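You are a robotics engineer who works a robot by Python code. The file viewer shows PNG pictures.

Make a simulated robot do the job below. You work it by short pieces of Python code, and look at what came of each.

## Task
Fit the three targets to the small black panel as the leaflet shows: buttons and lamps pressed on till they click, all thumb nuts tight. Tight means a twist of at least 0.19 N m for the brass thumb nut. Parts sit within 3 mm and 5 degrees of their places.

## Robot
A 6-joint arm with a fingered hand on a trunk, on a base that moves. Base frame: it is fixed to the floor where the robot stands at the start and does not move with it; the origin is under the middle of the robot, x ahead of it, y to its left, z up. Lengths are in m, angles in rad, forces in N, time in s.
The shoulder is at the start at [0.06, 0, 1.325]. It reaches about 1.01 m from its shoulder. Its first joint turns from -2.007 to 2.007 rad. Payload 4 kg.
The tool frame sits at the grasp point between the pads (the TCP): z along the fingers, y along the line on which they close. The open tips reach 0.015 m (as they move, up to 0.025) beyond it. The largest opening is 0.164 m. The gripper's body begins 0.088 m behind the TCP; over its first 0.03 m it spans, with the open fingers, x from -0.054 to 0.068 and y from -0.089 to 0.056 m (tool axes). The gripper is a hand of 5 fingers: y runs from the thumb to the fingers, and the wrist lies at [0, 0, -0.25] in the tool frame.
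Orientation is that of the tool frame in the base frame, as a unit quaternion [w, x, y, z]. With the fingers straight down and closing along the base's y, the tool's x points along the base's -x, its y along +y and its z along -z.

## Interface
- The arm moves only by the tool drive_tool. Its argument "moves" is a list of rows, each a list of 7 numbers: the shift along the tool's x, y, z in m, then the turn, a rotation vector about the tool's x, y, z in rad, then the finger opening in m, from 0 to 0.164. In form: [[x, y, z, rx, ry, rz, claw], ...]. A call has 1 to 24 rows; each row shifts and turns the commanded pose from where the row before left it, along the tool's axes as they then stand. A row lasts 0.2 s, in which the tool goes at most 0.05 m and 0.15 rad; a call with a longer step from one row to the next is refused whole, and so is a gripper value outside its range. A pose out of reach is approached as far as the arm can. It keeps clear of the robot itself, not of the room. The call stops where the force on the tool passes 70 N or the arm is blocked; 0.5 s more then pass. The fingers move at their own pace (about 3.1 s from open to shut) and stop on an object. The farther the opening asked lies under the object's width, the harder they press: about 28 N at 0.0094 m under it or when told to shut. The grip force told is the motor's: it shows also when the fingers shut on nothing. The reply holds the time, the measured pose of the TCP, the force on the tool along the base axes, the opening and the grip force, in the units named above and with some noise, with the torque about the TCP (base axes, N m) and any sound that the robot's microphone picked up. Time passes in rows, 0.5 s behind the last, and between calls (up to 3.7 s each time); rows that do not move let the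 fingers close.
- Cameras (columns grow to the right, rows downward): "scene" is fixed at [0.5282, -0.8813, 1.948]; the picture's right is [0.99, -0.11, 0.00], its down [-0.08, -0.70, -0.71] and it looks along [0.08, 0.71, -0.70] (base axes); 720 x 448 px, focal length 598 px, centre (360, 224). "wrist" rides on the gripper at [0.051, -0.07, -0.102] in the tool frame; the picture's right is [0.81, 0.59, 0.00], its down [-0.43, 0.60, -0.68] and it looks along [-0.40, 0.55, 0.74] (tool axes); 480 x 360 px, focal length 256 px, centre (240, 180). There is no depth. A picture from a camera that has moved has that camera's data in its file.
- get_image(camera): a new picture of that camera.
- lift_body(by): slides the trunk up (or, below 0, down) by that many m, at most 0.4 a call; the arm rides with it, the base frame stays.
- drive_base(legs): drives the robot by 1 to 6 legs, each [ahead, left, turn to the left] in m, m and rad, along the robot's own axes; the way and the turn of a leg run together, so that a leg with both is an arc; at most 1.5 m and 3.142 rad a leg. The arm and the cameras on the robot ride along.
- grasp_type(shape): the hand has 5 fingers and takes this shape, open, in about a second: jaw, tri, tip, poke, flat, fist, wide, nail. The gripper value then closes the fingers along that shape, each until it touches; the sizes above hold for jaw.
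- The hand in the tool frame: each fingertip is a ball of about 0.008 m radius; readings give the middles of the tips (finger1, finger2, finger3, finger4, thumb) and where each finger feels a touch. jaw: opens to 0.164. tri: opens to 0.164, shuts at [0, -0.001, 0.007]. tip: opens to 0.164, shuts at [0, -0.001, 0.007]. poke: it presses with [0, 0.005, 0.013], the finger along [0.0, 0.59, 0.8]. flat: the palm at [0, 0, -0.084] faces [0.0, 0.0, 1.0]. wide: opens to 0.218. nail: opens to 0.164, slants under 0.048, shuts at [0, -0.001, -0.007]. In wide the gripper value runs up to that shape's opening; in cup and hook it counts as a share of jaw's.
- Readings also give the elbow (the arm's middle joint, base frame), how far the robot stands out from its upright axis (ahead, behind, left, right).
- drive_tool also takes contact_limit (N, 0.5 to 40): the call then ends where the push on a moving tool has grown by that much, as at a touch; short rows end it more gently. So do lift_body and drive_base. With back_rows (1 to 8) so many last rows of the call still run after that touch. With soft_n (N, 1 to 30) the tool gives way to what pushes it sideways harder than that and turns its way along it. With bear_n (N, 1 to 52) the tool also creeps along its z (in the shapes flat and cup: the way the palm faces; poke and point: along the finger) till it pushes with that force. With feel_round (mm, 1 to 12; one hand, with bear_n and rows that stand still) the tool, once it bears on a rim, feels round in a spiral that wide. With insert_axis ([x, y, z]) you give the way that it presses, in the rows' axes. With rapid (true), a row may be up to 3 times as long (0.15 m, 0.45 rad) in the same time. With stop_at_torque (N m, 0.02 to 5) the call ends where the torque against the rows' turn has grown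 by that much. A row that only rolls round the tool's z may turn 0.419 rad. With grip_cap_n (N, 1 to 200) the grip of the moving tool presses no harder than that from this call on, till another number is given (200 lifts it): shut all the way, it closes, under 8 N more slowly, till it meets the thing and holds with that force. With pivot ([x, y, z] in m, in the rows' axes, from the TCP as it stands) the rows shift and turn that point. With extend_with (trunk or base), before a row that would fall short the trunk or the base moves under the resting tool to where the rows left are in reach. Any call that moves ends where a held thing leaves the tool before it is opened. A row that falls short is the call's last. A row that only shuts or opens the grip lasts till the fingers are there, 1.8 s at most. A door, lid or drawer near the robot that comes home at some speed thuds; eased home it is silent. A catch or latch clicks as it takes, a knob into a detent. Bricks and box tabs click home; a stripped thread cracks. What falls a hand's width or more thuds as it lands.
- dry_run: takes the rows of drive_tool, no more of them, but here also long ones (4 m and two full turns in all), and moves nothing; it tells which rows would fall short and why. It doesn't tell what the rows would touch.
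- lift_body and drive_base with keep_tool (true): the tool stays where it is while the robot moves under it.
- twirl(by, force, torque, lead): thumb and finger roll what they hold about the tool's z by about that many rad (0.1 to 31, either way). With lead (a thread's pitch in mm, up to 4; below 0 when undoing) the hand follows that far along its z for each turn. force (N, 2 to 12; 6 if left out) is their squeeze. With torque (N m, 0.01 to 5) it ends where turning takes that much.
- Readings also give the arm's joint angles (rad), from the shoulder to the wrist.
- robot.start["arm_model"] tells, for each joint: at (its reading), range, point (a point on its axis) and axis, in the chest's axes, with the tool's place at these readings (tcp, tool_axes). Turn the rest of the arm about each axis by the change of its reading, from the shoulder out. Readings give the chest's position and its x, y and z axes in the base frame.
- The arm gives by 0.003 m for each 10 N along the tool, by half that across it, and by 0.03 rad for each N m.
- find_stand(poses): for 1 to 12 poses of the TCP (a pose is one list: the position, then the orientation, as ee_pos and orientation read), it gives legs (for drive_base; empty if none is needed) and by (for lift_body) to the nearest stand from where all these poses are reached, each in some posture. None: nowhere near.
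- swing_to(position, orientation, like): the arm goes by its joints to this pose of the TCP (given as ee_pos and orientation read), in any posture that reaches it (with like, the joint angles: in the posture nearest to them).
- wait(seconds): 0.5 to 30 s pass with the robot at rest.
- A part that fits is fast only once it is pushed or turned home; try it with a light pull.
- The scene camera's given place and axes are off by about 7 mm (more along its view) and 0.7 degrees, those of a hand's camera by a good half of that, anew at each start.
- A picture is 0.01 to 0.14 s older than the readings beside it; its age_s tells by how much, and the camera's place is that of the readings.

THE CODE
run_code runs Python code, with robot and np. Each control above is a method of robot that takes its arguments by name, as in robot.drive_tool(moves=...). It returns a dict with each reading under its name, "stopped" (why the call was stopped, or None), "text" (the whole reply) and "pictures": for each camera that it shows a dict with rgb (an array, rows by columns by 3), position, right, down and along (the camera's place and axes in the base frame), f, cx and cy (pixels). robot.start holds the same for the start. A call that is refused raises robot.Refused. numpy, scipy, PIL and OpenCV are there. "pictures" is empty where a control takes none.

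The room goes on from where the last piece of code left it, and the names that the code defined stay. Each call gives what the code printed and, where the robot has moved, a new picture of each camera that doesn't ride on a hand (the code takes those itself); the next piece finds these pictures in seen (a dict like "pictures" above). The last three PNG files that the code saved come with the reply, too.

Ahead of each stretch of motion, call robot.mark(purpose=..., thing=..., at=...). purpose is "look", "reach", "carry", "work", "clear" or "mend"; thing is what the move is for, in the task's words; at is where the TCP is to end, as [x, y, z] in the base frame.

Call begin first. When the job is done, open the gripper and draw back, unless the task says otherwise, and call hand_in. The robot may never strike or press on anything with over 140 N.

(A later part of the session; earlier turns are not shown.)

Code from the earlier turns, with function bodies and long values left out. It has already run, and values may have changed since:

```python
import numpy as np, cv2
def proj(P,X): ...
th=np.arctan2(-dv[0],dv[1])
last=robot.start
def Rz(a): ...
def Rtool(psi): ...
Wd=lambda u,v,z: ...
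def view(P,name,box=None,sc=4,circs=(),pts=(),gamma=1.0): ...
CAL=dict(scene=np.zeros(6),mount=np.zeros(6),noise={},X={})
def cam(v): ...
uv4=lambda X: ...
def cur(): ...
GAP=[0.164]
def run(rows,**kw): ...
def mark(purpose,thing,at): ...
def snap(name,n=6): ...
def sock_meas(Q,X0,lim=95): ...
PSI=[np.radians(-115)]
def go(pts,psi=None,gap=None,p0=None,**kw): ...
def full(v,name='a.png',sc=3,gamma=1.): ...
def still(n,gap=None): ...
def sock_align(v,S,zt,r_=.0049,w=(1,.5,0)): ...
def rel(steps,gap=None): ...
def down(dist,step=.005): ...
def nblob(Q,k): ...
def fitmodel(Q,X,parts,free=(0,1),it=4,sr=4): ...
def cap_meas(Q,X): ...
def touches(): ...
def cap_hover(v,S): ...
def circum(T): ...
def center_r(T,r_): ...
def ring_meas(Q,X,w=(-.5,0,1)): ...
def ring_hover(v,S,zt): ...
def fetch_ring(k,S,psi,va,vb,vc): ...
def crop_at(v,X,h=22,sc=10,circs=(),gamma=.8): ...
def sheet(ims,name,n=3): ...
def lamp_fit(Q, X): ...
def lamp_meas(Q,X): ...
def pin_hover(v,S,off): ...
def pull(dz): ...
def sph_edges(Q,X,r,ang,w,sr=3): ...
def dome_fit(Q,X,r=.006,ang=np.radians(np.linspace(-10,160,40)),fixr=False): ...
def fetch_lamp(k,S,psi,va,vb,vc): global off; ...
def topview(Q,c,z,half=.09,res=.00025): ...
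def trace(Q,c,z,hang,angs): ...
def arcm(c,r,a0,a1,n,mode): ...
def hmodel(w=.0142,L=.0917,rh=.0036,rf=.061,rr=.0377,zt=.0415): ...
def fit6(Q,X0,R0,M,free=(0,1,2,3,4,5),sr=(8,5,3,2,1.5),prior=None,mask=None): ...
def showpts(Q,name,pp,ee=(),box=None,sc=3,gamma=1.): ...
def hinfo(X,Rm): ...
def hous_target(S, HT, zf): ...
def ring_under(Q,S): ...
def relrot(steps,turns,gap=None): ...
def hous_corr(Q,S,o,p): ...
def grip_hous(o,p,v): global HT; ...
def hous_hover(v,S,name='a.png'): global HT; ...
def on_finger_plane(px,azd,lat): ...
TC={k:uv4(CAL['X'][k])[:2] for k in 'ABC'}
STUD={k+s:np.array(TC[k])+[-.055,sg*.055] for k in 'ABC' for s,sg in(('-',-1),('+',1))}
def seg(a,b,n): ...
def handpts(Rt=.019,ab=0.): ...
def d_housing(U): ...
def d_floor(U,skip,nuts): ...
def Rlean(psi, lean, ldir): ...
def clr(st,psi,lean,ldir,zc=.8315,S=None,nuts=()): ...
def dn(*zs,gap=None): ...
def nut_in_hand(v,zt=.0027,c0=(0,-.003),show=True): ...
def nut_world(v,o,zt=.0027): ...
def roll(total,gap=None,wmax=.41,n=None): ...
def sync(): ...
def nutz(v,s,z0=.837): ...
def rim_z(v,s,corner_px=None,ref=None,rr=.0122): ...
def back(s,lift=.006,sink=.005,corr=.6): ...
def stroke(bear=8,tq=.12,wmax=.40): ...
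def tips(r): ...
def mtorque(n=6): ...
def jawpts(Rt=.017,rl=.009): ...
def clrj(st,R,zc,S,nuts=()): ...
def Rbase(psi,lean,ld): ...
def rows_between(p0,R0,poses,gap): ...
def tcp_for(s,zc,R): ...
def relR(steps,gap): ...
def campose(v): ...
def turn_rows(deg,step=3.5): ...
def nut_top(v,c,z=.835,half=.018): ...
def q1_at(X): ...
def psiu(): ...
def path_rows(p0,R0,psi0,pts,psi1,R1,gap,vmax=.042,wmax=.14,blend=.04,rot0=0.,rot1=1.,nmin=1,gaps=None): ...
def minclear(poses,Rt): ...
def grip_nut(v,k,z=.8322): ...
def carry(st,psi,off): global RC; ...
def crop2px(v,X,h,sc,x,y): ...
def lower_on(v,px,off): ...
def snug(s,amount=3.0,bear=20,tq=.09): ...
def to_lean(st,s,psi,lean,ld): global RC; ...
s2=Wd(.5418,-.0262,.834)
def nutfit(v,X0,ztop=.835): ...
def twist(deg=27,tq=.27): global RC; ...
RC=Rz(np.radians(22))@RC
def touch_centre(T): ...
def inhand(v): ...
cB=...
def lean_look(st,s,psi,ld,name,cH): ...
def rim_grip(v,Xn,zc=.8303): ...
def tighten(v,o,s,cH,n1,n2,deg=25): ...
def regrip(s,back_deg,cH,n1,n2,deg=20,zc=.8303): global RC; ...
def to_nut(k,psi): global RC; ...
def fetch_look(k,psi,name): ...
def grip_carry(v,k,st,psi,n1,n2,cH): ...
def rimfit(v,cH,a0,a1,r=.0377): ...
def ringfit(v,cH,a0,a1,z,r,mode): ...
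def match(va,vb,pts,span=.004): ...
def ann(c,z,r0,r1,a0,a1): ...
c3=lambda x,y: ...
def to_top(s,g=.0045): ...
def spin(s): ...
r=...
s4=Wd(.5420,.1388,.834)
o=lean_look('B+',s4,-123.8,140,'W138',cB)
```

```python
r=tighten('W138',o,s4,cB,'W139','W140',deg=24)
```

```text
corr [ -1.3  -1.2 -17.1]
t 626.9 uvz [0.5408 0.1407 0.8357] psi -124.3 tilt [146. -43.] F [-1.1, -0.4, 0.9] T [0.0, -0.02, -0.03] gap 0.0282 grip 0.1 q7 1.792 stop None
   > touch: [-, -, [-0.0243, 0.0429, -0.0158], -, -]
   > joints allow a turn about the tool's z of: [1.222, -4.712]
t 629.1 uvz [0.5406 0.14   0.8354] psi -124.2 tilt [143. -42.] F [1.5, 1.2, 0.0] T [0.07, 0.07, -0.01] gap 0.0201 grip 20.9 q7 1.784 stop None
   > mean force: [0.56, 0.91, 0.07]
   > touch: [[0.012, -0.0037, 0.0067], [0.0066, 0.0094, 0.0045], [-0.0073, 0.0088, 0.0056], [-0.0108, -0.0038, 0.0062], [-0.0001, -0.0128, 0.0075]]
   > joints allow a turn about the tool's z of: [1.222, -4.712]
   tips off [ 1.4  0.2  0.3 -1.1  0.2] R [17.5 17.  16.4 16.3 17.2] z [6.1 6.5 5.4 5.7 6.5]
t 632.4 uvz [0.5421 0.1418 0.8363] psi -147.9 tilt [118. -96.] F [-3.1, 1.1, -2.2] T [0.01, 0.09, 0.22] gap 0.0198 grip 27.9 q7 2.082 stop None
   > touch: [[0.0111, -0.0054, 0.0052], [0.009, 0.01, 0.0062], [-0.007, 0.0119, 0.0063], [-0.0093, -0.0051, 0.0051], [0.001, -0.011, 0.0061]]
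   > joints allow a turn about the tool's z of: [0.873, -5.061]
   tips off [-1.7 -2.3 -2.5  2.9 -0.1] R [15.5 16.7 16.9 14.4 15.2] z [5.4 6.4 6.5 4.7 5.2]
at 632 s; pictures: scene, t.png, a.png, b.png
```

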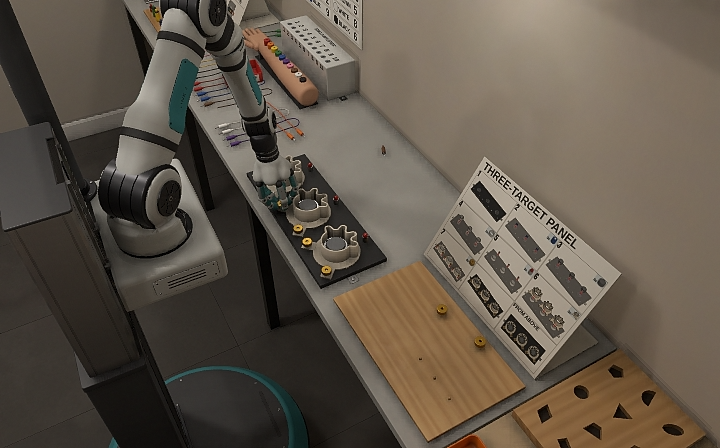

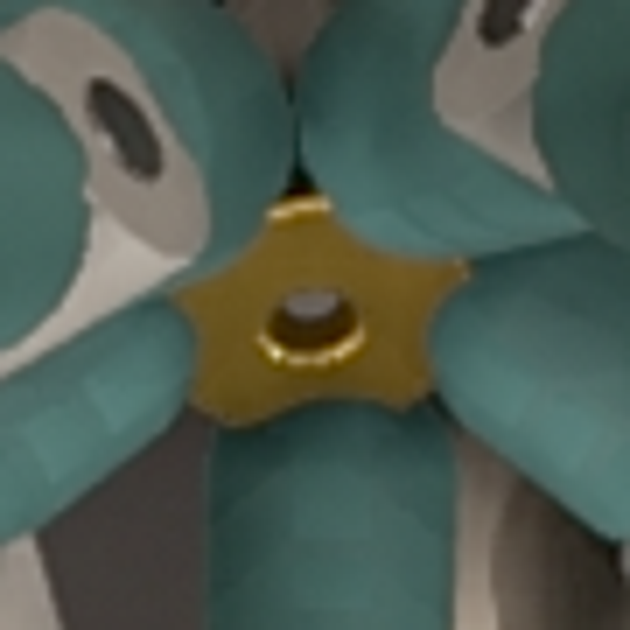

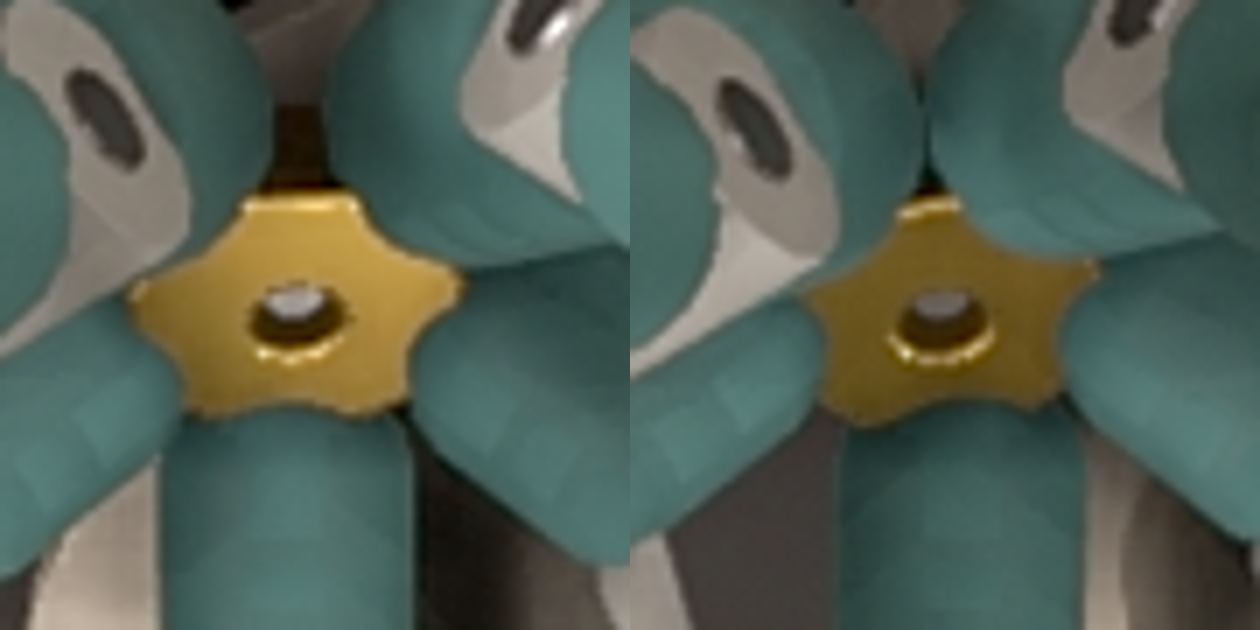

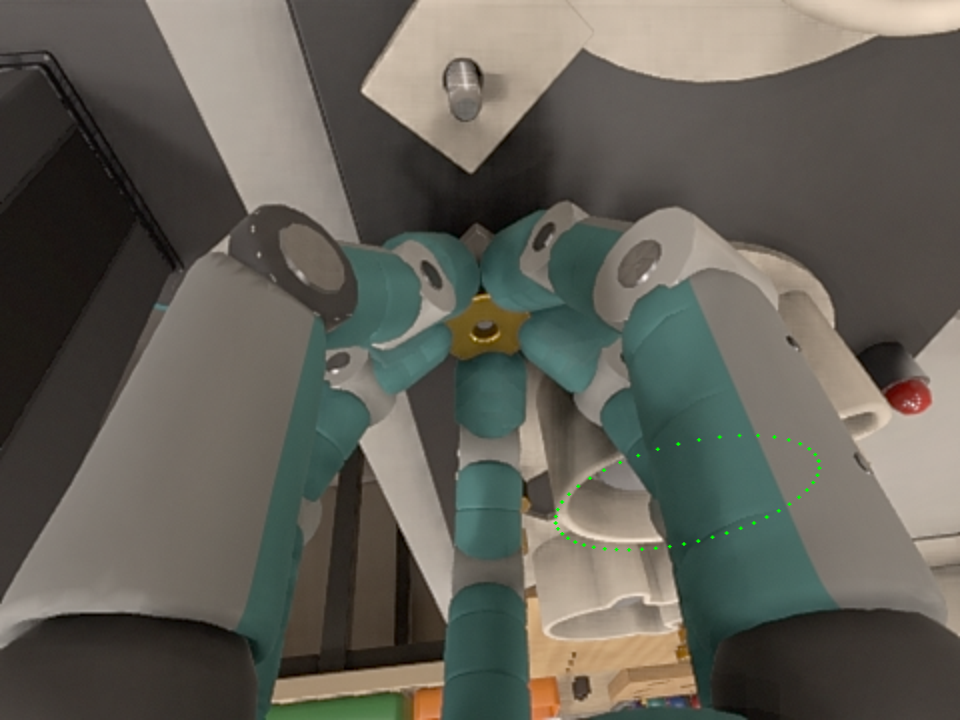

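```python
r=regrip(s4,22,cB,'W141','W142',deg=20)
```

```text
t 633.9 uvz [0.5412 0.1391 0.838 ] psi -126.3 tilt [145. -48.] F [-2.6, 1.3, -0.7] T [0.0, 0.02, -0.04] gap 0.0263 grip 0.1 q7 1.805 stop None
   > touch: [[0.0121, -0.0032, 0.0069], -, [-0.0062, 0.0108, 0.008], [-0.0111, -0.0063, 0.0055], [-0.0008, -0.0117, 0.0057]]
   > joints allow a turn about the tool's z of: [1.222, -4.712]
err [-0.4 -1.1 -1.8]
t 635.2 uvz [0.5418 0.1392 0.8363] psi -126.3 tilt [145. -48.] F [2.7, 1.3, 0.1] T [0.02, 0.03, -0.06] gap 0.0244 grip 27.6 q7 1.81 stop None
   > mean force: [1.19, 1.06, 0.56]
   > touch: [[0.0124, -0.0037, 0.0048], [0.0072, 0.0091, 0.0051], [-0.0069, 0.0089, 0.0043], [-0.0115, -0.0035, 0.0042], [0.0005, -0.0122, 0.0047]]
   > joints allow a turn about the tool's z of: [1.222, -4.712]
   tips off [ 1.  -1.6  0.7 -0.7 -0.2] R [17.2 15.9 15.7 16.8 16.8] z [5.2 6.3 4.2 5.1 5.1]
t 637.5 uvz [0.5418 0.1393 0.8356] psi -145.8 tilt [119. -94.] F [3.2, -1.2, -0.4] T [0.07, 0.05, 0.33] gap 0.0242 grip 28.4 q7 2.049 stop None
   > touch: [[0.0119, -0.0055, 0.0051], [0.0083, 0.0085, 0.0044], [-0.0052, 0.0105, 0.0055], [-0.0111, -0.0022, 0.0043], [0.0012, -0.0128, 0.0044]]
   > joints allow a turn about the tool's z of: [0.873, -5.061]
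   tips off [-1.2 -2.4 -2.3 -2.6 -0.2] R [17.4 15.9 16.1 16.1 16.8] z [4.8 5.1 4.8 4.7 5.1]
at 638 s; pictures: scene, t.png, a.png, b.png
```

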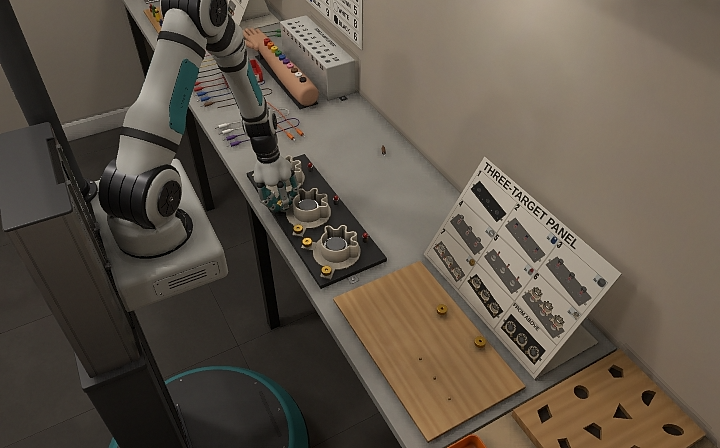

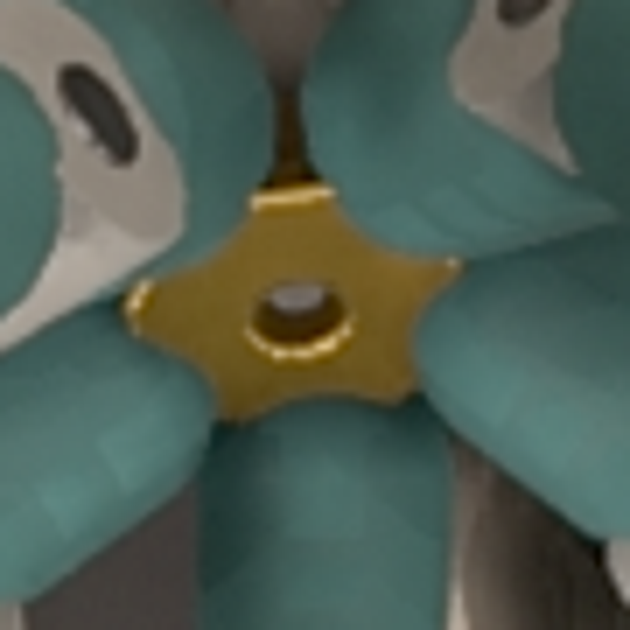

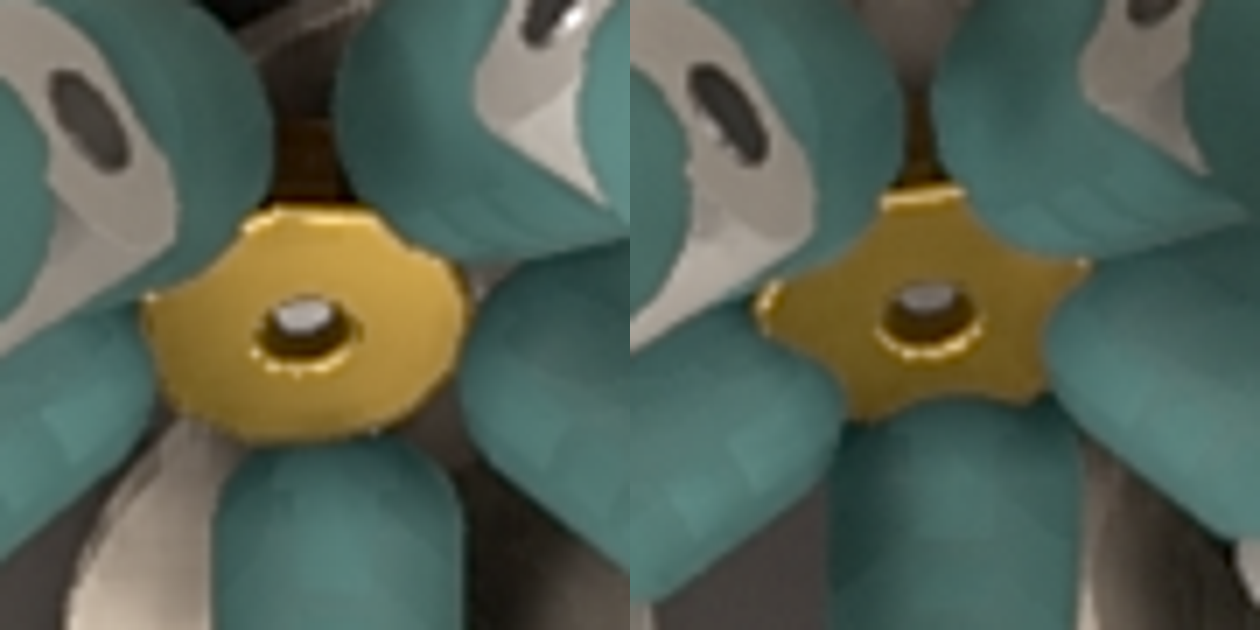

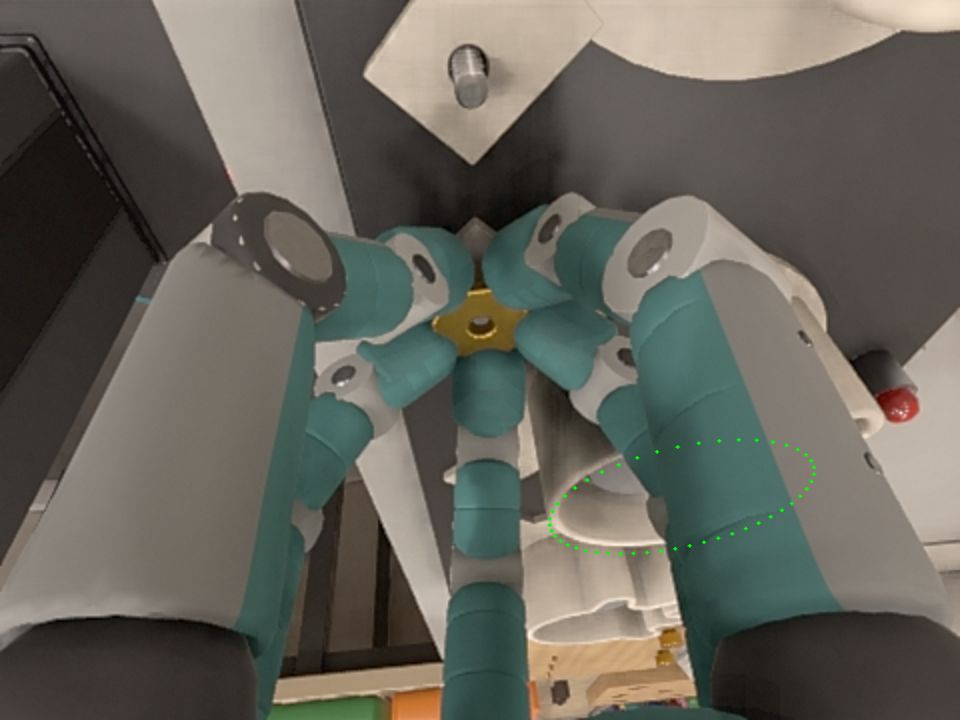

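```python
def to_nut(k,psi):
    global RC
    p,R=cur(); X=CAL['X'][k]; tgt=np.r_[X[:2],.832]; ps=np.radians(psi)
    mark('clear','thumb nut',p+[0,0,.03]); GAP[0]=.026
    rows=turn_rows(-5,5); RC=Rz(np.radians(5))@RC
    r=run(rows+still(2,.026)); p,R=cur()
    rows,poses=path_rows(p,R,psiu(),[p+[0,0,.07],tgt+[0,0,.075],tgt+[0,0,.016]],ps,Rtool(ps),.04,rot0=.025,rot1=.0,gaps=(.026,.05),blend=.05,vmax=.047)
    rows=rows+dn(.005,.004,.002,gap=.04)
    print(len(rows),'rows; clearance',minclear(poses,.021),'q7 end',-ps-q1_at(X)-1.599)
    mark('reach','thumb nut',tgt); r=run(rows); PSI[0]=ps; RC=Rtool(ps); return r
fetch_look('n5',-45,'W143')
```

```text
t 638.6 uvz [0.5413 0.1388 0.8369] psi -141.4 tilt [124. -86.] F [0.4, -0.5, 0.9] T [0.0, -0.03, 0.0] gap 0.0264 grip 0.1 q7 1.991 stop None
   > mean force: [1.23, -0.44, 1.7]
   > touch: [[0.0125, -0.006, 0.0064], [0.0094, 0.0079, 0.0059], [-0.0033, 0.0111, 0.0064], [-0.0107, -0.0033, 0.0045], [0.0001, -0.0125, 0.0053]]
   > joints allow a turn about the tool's z of: [1.047, -4.887]
20 rows; clearance 3.8 q7 end -1.2374419742878562
t 643.5 uvz [ 0.7284 -0.3675  0.8367] psi -45.1 tilt [2. 8.] F [-0.2, 0.1, 0.0] T [0.02, 0.0, -0.01] gap 0.0403 grip 0.1 q7 -1.244 stop None
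   > joints allow a turn about the tool's z of: [4.189, -1.745]
[ 0.7275 -0.3681  0.8288] [ 0.7259 -0.3677  0.8288] 0.00326186420883031 0.09831956265031314 72
at 644 s; pictures: scene, a.png
```

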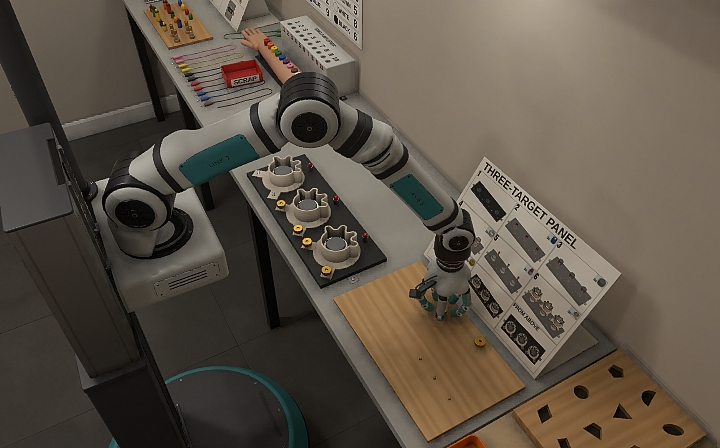

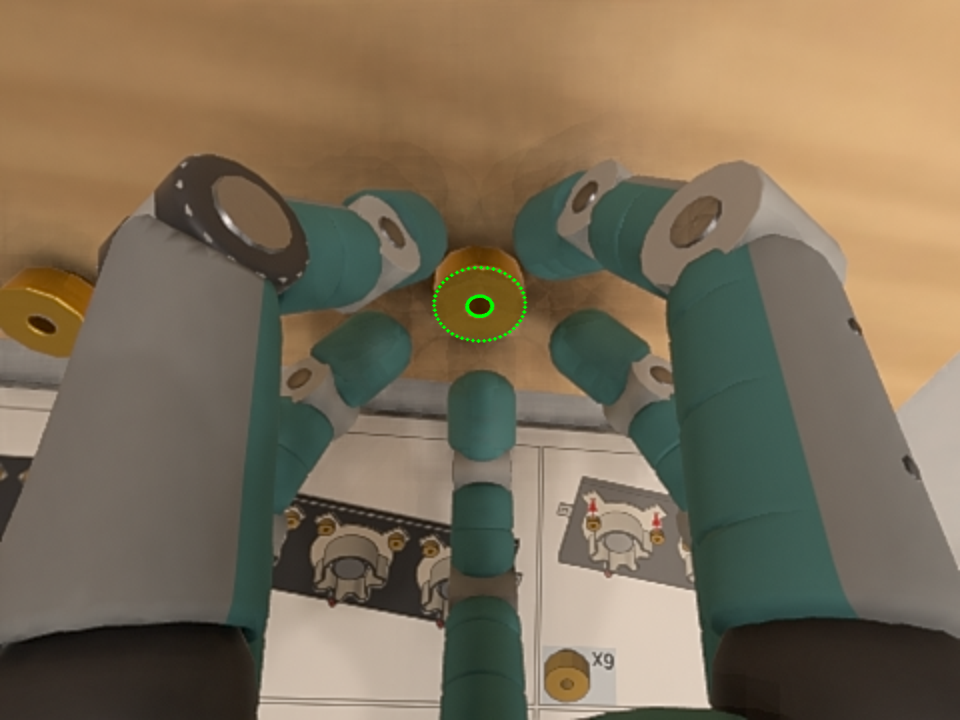

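```python
cC=Wd(*TC['C'],.8635)
s5,off=grip_carry('W143','n5','C-',99,'W144','W145',cC)
```

```text
corr [-1.  -1.  -5.2] fit 0.09831956265031314 72
t 645.6 uvz [ 0.7269 -0.3681  0.8308] psi -45.1 tilt [2. 8.] F [-0.2, 0.1, 0.3] T [0.02, 0.01, 0.01] gap 0.0213 grip 7.8 q7 -1.248 stop None
   > mean force: [0.17, 0.43, 0.17]
   > touch: [[0.014, -0.0029, 0.0056], [0.0078, 0.0127, 0.0063], [-0.0056, 0.0098, 0.0056], [-0.0096, -0.0041, 0.006], [-0.0008, -0.01, 0.0061]]
   > joints allow a turn about the tool's z of: [4.189, -1.745]
   tips off [-0.4  0.5 -0.2 -0.7  0. ] R [20.  18.9 16.1 14.3 15.7] z [4.6 6.4 5.7 5.3 6. ]
cam [1.3 2. ] touch [2.4 1.3]
20 rows; clearance 20.3 q7 end -2.5856828534709315
t 651.2 uvz [0.5422 0.1947 0.8821] psi 99.0 tilt [-2.  1.] F [-0.3, -0.6, -0.1] T [-0.01, 0.0, 0.01] gap 0.0207 grip 7.4 q7 -2.592 stop None
   > touch: [[0.0142, -0.0026, 0.0051], [0.0083, 0.0123, 0.0062], [-0.006, 0.0094, 0.0056], [-0.0089, -0.0045, 0.0061], [-0.0012, -0.0106, 0.0059]]
   > joints allow a turn about the tool's z of: [5.585, -0.349]
   tips off [-0.6  0.5 -0.2  0.3  0. ] R [19.9 18.9 16.1 14.6 15.7] z [5.4 6.4 5.7 6.5 6. ]
cam [1.1 1.7] touch [2.5 1. ]
[0.00163006 0.00124507]
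at 651 s; pictures: scene, a.png, t.png
```

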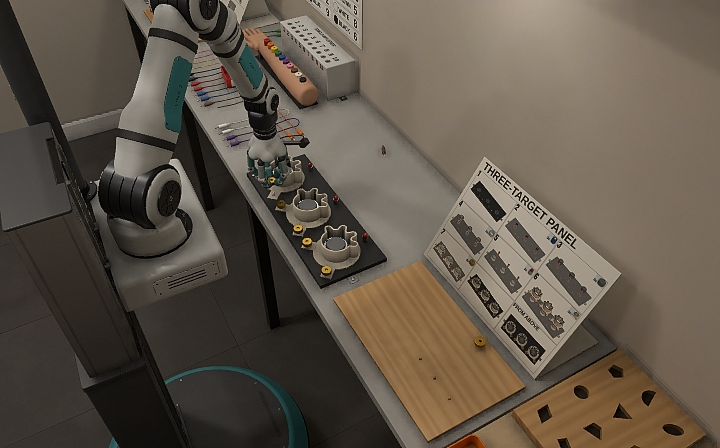

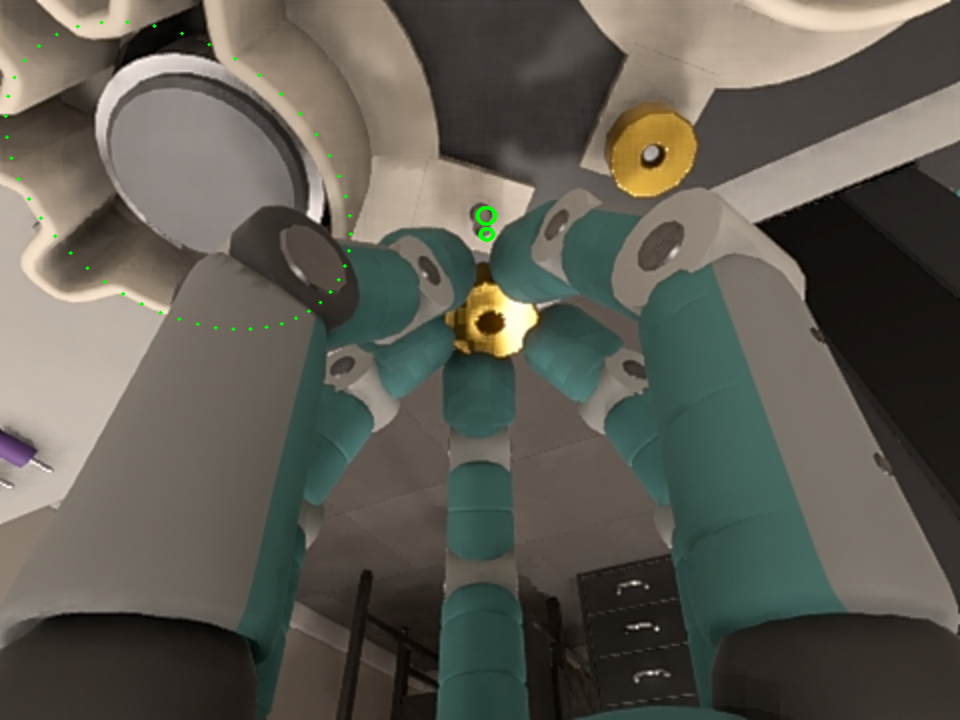

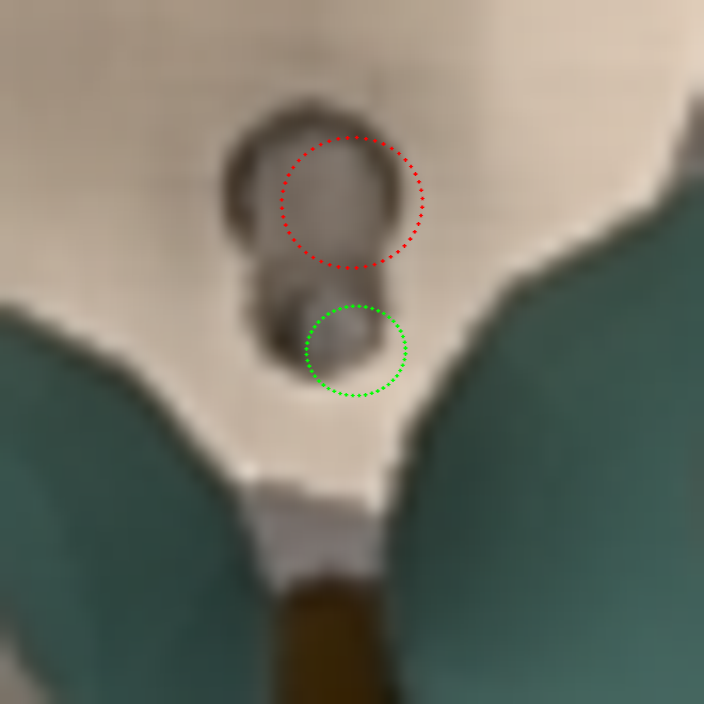

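```python
px=crop2px('W145',s5,22,16,319,333); off=np.array([.0017,.0011])
r=lower_on('W145',px,off)
Q=snap('W146',3); Q=cam('W146')
crop_at('W146',s5,h=45,sc=8,circs=[(s5,.002)])
print('stud in readings',uv4(cur()[0]+Rtool(PSI[0])@np.r_[off,0]),STUD['C-'])
```

```text
stud [0.5428 0.1942 0.834 ] corr mm [1.6 1.4 0. ]
t 654.9 uvz [0.5434 0.196  0.8405] psi 99.0 tilt [-2.  1.] F [-0.7, -0.4, 0.8] T [0.0, 0.02, 0.01] gap 0.022 grip 10.4 q7 -2.594 stop stopped in row 15: the force on the tool changed by as much as was asked; the commanded pose now lies on the row's line, as far along as the tool got
   > touch: [[0.0125, -0.0025, 0.005], [0.0082, 0.0117, 0.0063], [-0.0064, 0.0105, 0.0046], [-0.0087, -0.0038, 0.0061], [-0.0007, -0.0094, 0.0064]]
   > joints allow a turn about the tool's z of: [5.585, -0.349]
   > stopped in row 15: the force on the tool changed by as much as was asked; the commanded pose now lies on the row's line, as far along as the tool got
   tips off [-0.1  0.5  1.3  0.3  0. ] R [18.3 18.9 16.6 14.6 15.7] z [5.4 6.4 4.8 6.5 6. ]
stud in readings [0.5426 0.1942 0.8405] [0.5414 0.1933]
at 655 s; pictures: scene, t.png
```

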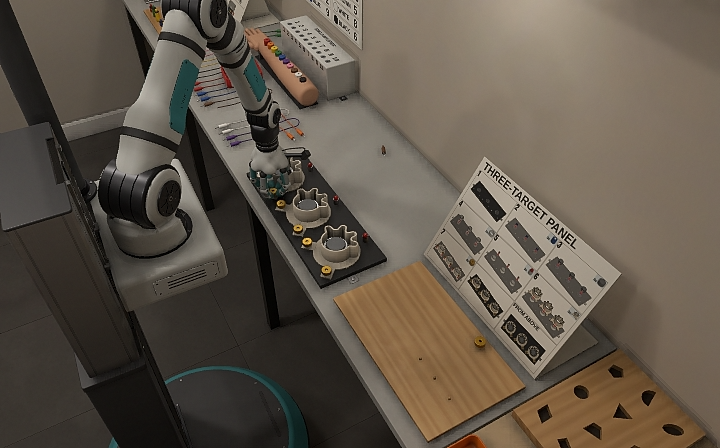

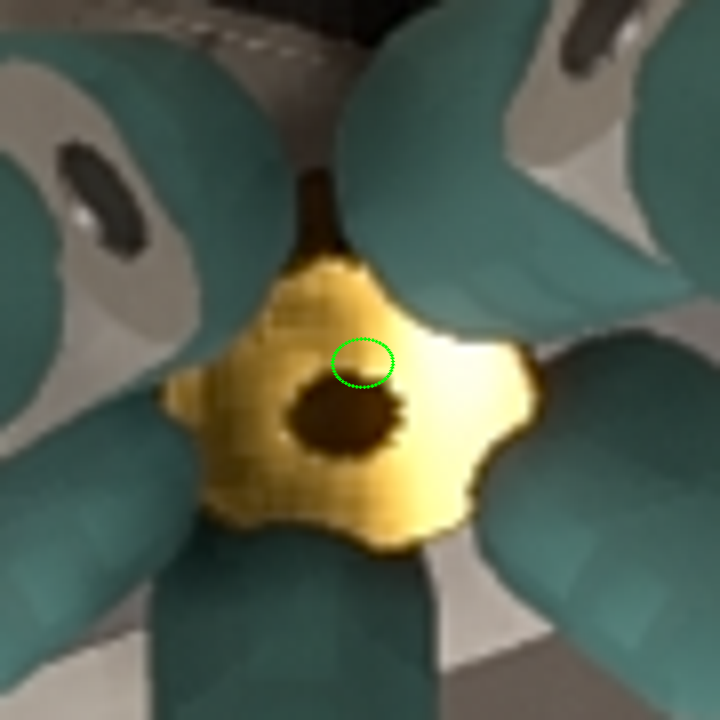

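```python
def spin(s,g=.006):
    tot=0.; r=to_top(s,g)
    if r['stopped']: return r
    for i in range(3):
        if i:
            r=back(s)
            if r['stopped']: return r
        a=psiu(); r=stroke(bear=9,tq=.16); tot+=a-psiu()
        if r['stopped']: return r
    r=back(s,sink=.009)
    if r['stopped']: return r
    rest=min(22.1-tot,2.84-r['joint angles'][6]); print('turned',tot,'rest',rest)
    rows=roll(rest-.9,wmax=.38)[:-1]; done=sum(x[5] for x in rows); n=int(np.ceil((rest-done)/.2))
    rows+=[[0.,0.,0.,0.,0.,float((rest-done)/n),float(GAP[0])]]*n
    r=run(rows,bear_n=27,stop_at_torque=.17); sync(); tips(r); print('psiu',np.degrees(psiu())); return r
s5=Wd(.5418,.1934,.834)
r=spin(s5)
```

```text
t 657.8 uvz [0.5424 0.1931 0.8519] psi 112.2 tilt [8. 3.] F [-1.3, 0.6, 8.8] T [-0.02, 0.07, 0.03] gap 0.0063 grip 0.1 q7 -2.801 stop None
   > touch: [-, -, [-0.0071, 0.0081, 0.0131], -, -]
   > joints allow a turn about the tool's z of: [5.76, -0.175]
   tips off [-0.2  0.7  0.   1.   0.5] R [11.9 11.6 11.  13.1 12. ] z [7.1 7.8 6.5 7.3 7.2]
t 662.6 uvz [0.5414 0.1939 0.8512] psi 150.1 tilt [6. 6.] F [2.0, 0.2, 10.1] T [0.01, -0.05, 0.04] gap 0.0063 grip 0.0 q7 2.808 stop None
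   > touch: [[0.0088, -0.0026, 0.0124], -, -, [-0.0092, -0.0015, 0.0126], -]
   > joints allow a turn about the tool's z of: [0.175, -5.76]
   tips off [-0.2 -0.  -0.1 -1.3  0.5] R [11.9 12.2 10.2 11.8 12. ] z [7.1 6.8 7.2 7.  7.2]
t 666.9 uvz [0.5414 0.1937 0.8515] psi 112.6 tilt [4. 0.] F [-2.3, -0.5, 8.3] T [0.02, 0.05, 0.03] gap 0.0062 grip 0.1 q7 -2.822 stop None
   > touch: [[0.0092, -0.0028, 0.0136], [0.0085, 0.0074, 0.0124], -, [-0.0093, -0.0037, 0.0132], -]
   > joints allow a turn about the tool's z of: [5.76, -0.175]
t 671.6 uvz [0.5424 0.1935 0.8491] psi 149.7 tilt [ 2. -0.] F [-1.3, -0.9, 8.6] T [-0.01, 0.02, 0.02] gap 0.0062 grip 0.0 q7 2.815 stop None
   > touch: [-, -, [-0.0063, 0.0072, 0.0133], -, -]
   > joints allow a turn about the tool's z of: [0.175, -5.76]
   tips off [ 0.2 -0.6 -0.5 -0.6  0.5] R [11.3 12.6 12.  11.5 12. ] z [7.  6.3 7.  6.9 7.2]
t 675.9 uvz [0.5428 0.1938 0.8493] psi 112.2 tilt [-0.  4.] F [-2.9, 0.0, 8.8] T [0.09, 0.1, -0.02] gap 0.006 grip 0.0 q7 -2.824 stop None
   > touch: [-, -, [-0.0061, 0.0075, 0.0139], [-0.0087, -0.0027, 0.0138], -]
   > joints allow a turn about the tool's z of: [5.76, -0.175]
t 680.6 uvz [0.543  0.1943 0.8493] psi 148.9 tilt [0. 4.] F [-0.8, -1.2, 7.9] T [-0.01, 0.05, -0.01] gap 0.0059 grip 0.1 q7 2.813 stop None
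   > touch: [-, -, [-0.006, 0.0079, 0.0136], -, -]
   > joints allow a turn about the tool's z of: [0.175, -5.76]
   tips off [-0.8  0.1 -1.  -0.6  0.5] R [11.6 13.7 11.8 11.5 12. ] z [7.  8.2 7.  6.9 7.2]
t 684.6 uvz [0.5429 0.1941 0.8494] psi 111.8 tilt [7. 6.] F [-2.1, -0.6, 17.7] T [0.03, 0.06, 0.0] gap 0.0055 grip 0.0 q7 -2.81 stop None
   > touch: [[0.0095, -0.0035, 0.0141], -, [-0.0057, 0.0076, 0.0144], [-0.0109, -0.0027, 0.0138], -]
   > joints allow a turn about the tool's z of: [5.76, -0.175]
turned 16.899658619457092 rest 5.200341380542909
t 690.6 uvz [0.5431 0.1942 0.8471] psi 173.8 tilt [9. 7.] F [2.8, -3.9, 27.2] T [-0.14, 0.0, 0.12] gap 0.0072 grip 0.1 q7 2.396 stop None
   > touch: [[0.008, -0.0032, 0.0135], -, [-0.0058, 0.0062, 0.0126], -, -]
   > joints allow a turn about the tool's z of: [0.524, -5.411]
   tips off [-1.6 -1.2 -2.1 -1.7 -1. ] R [10.  13.8  9.7 10.9 13. ] z [6.7 8.4 6.2 6.  6.9]
psiu -186.15316068535353
at 691 s; pictures: scene
```

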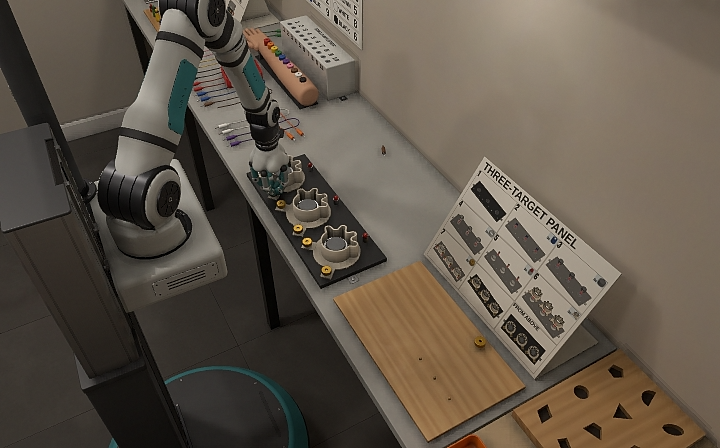

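```python
s5=Wd(.5420,.1936,.834)
o=lean_look('C-',s5,-179,225,'W147',cC)
```

```text
t 692.4 uvz [0.5414 0.1922 0.8538] psi -179.8 tilt [ 59. 139.] F [-0.1, 0.5, 0.4] T [0.0, -0.01, -0.03] gap 0.0265 grip 0.1 q7 2.208 stop None
   > joints allow a turn about the tool's z of: [0.873, -5.236]
   tips off [ 0.2  0.1 -1.   0.1  0.2] R [21.8 21.7 21.3 20.7 22.2] z [6.8 5.8 6.8 7.4 6.5]
[-0.733, 0.672, 0.0, 2.131, 0.058, 0.185, 2.208]
[0.5407 0.1935 0.835 ] 0.20138202124650473 42
at 692 s; pictures: scene, a.png, t.png
```

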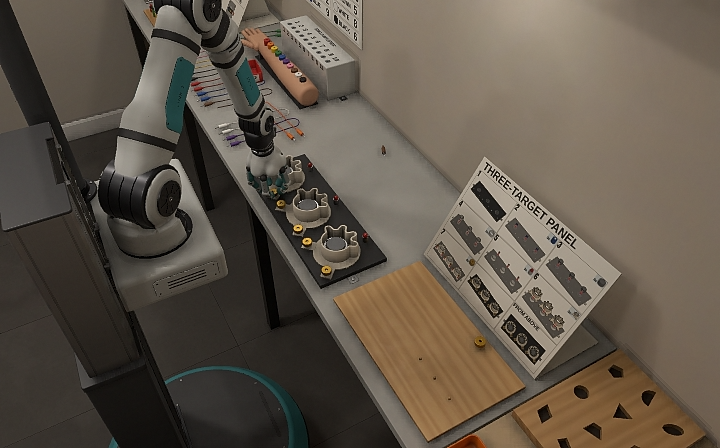

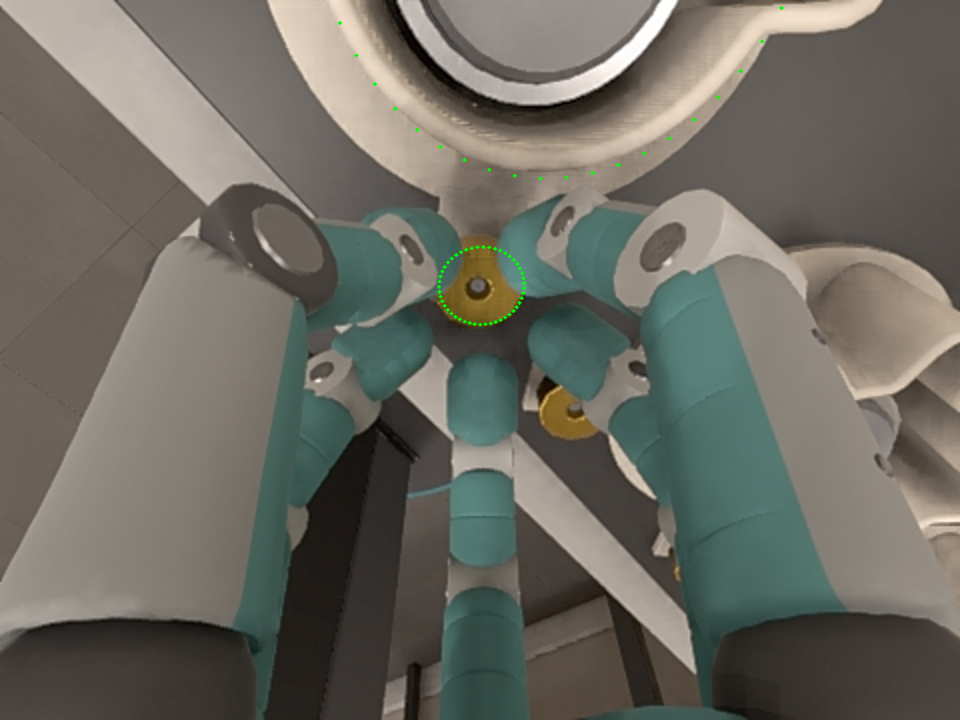

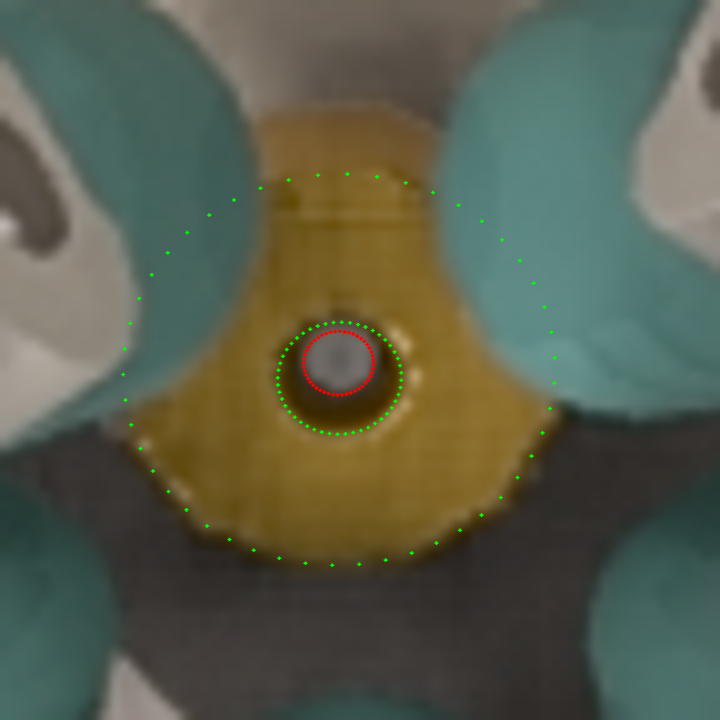

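```python
r=tighten('W147',o,s5,cC,'W148','W149',deg=25)
```

```text
corr [ -0.5   1.  -17.4]
t 693.8 uvz [0.5394 0.1928 0.8364] psi -179.8 tilt [ 59. 139.] F [-0.6, -0.1, 0.2] T [0.02, 0.0, -0.01] gap 0.0268 grip 0.1 q7 2.201 stop None
   > touch: [[0.0141, -0.004, 0.0058], -, -, -, -]
   > joints allow a turn about the tool's z of: [0.873, -5.236]
t 694.9 uvz [0.5394 0.1935 0.8353] psi -179.8 tilt [ 57. 138.] F [0.0, 2.5, -0.1] T [-0.03, 0.0, 0.0] gap 0.0185 grip 26.2 q7 2.199 stop None
   > mean force: [-0.19, 1.46, 0.96]
   > touch: [[0.014, -0.0038, 0.0059], [0.0077, 0.0105, 0.0055], [-0.0066, 0.0095, 0.0066], [-0.0099, -0.0031, 0.0076], [-0.001, -0.0126, 0.0065]]
   > joints allow a turn about the tool's z of: [0.873, -5.236]
   tips off [-0.9  0.3  1.  -0.5 -0.3] R [18.9 15.9 14.7 15.6 17.5] z [7.5 6.4 5.7 5.1 6. ]
t 698.4 uvz [0.5394 0.1923 0.8348] psi 155.9 tilt [102. 105.] F [-4.2, 0.1, 0.4] T [0.08, 0.06, 0.26] gap 0.0181 grip 27.7 q7 2.991 stop None
   > touch: [[0.0134, -0.0011, 0.0055], [0.008, 0.0082, 0.0057], [-0.0042, 0.0072, 0.0049], [-0.0102, -0.0046, 0.0063], [-0.0001, -0.0139, 0.006]]
   > joints allow a turn about the tool's z of: [0.0, -6.109]
   tips off [ 5.2 -1.6 -0.6 -1.  -0.3] R [17.  16.6 14.1 14.8 17.5] z [6.4 6.9 4.8 5.6 6. ]
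at 698 s; pictures: scene, t.png, a.png, b.png
```

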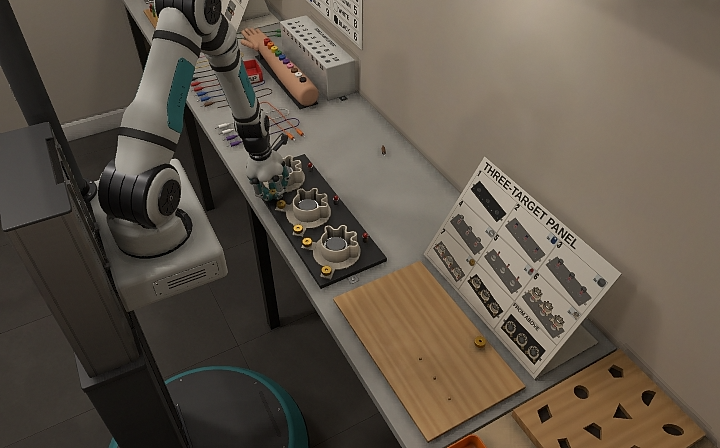

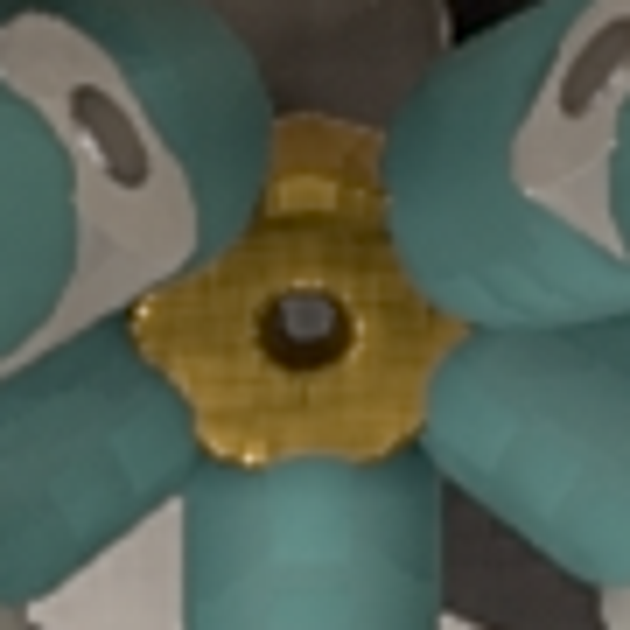

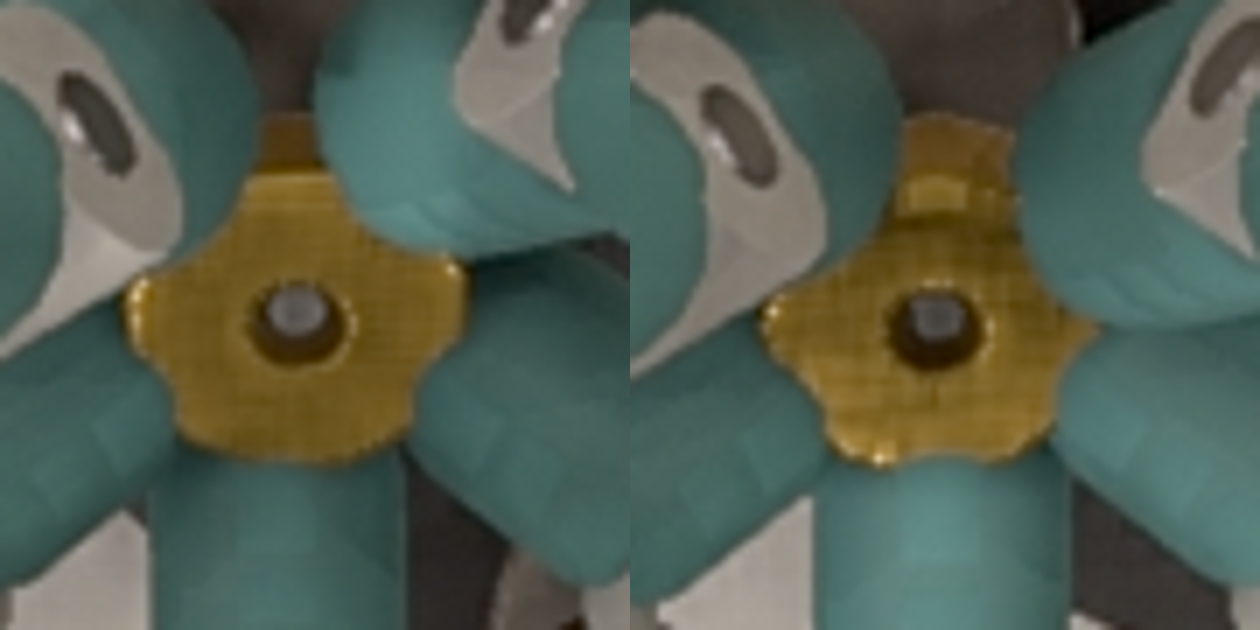

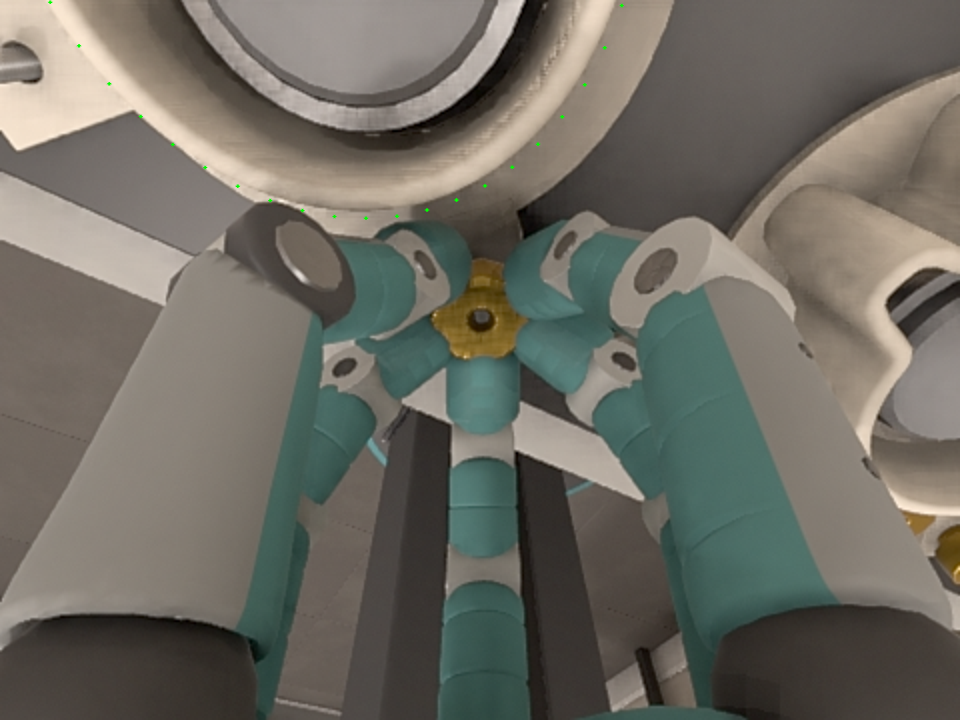

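```python
T=mtorque(2); tips(last)
```

```text
torque [0.075 0.08  0.245] [0.28 0.21] F [-3.82, -0.13, 0.11]
   tips off [ 3.4 -1.2  0.3 -1.  -0.3] R [17.8 15.1 13.7 14.8 17.5] z [5.7 6.1 4.5 5.6 6. ]
at 699 s; pictures: scene
```

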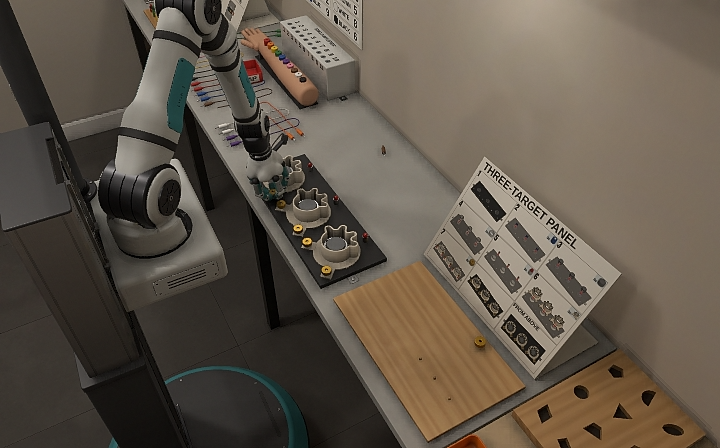

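```python
mark('clear','thumb nut',cur()[0]+[0,0,.03]); GAP[0]=.026
rows=turn_rows(-5,5); RC=Rz(np.radians(5))@RC
r=run(rows+still(2,.026)); snap('W150',6)
def polar(v,X,zt=.835):
    Q=cam(v); a=np.radians(np.arange(0,360,1.)); rr=np.arange(.008,.016,.00005)
    P=np.array([[X[0]+r_*np.cos(t+th),X[1]+r_*np.sin(t+th),zt] for r_ in rr for t in a])
    px=proj(Q,P).reshape(len(rr),len(a),2).astype(np.float32)-.5
    return np.clip(cv2.remap(Q['rgb'].astype(np.float32),px[...,0],px[...,1],cv2.INTER_CUBIC),0,255)
def top_sheet(items,name):
    ims=[]
    for v,s in items:
        o=nutfit(v,s); I=topview(cam(v),uv4(o['X'])[:2],.835,half=.016,res=.00007); I=(255*(I/255.)**.6).astype(np.uint8).copy(); n=I.shape[0]/2
        for a in np.radians(np.arange(0,360,30)):
            cv2.line(I,(int(n-185*np.sin(a)),int(n-185*np.cos(a))),(int(n-205*np.sin(a)),int(n-205*np.cos(a))),(0,255,0),1)
        cv2.putText(I,v,(5,20),0,.6,(255,255,255),1); ims.append(I)
    sheet(ims,name,3)
top_sheet([('W117',s2),('W120',s2),('W125',s2),('W147',s5),('W150',s5)],'a.png')
```

```text
t 700.5 uvz [0.5407 0.1922 0.8363] psi 160.2 tilt [100. 111.] F [-0.3, -0.4, -0.4] T [-0.01, 0.02, 0.02] gap 0.028 grip 0.1 q7 2.89 stop None
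   > mean force: [-2.02, -0.33, 0.4]
   > joints allow a turn about the tool's z of: [0.175, -5.934]
at 700 s; pictures: scene, a.png
```

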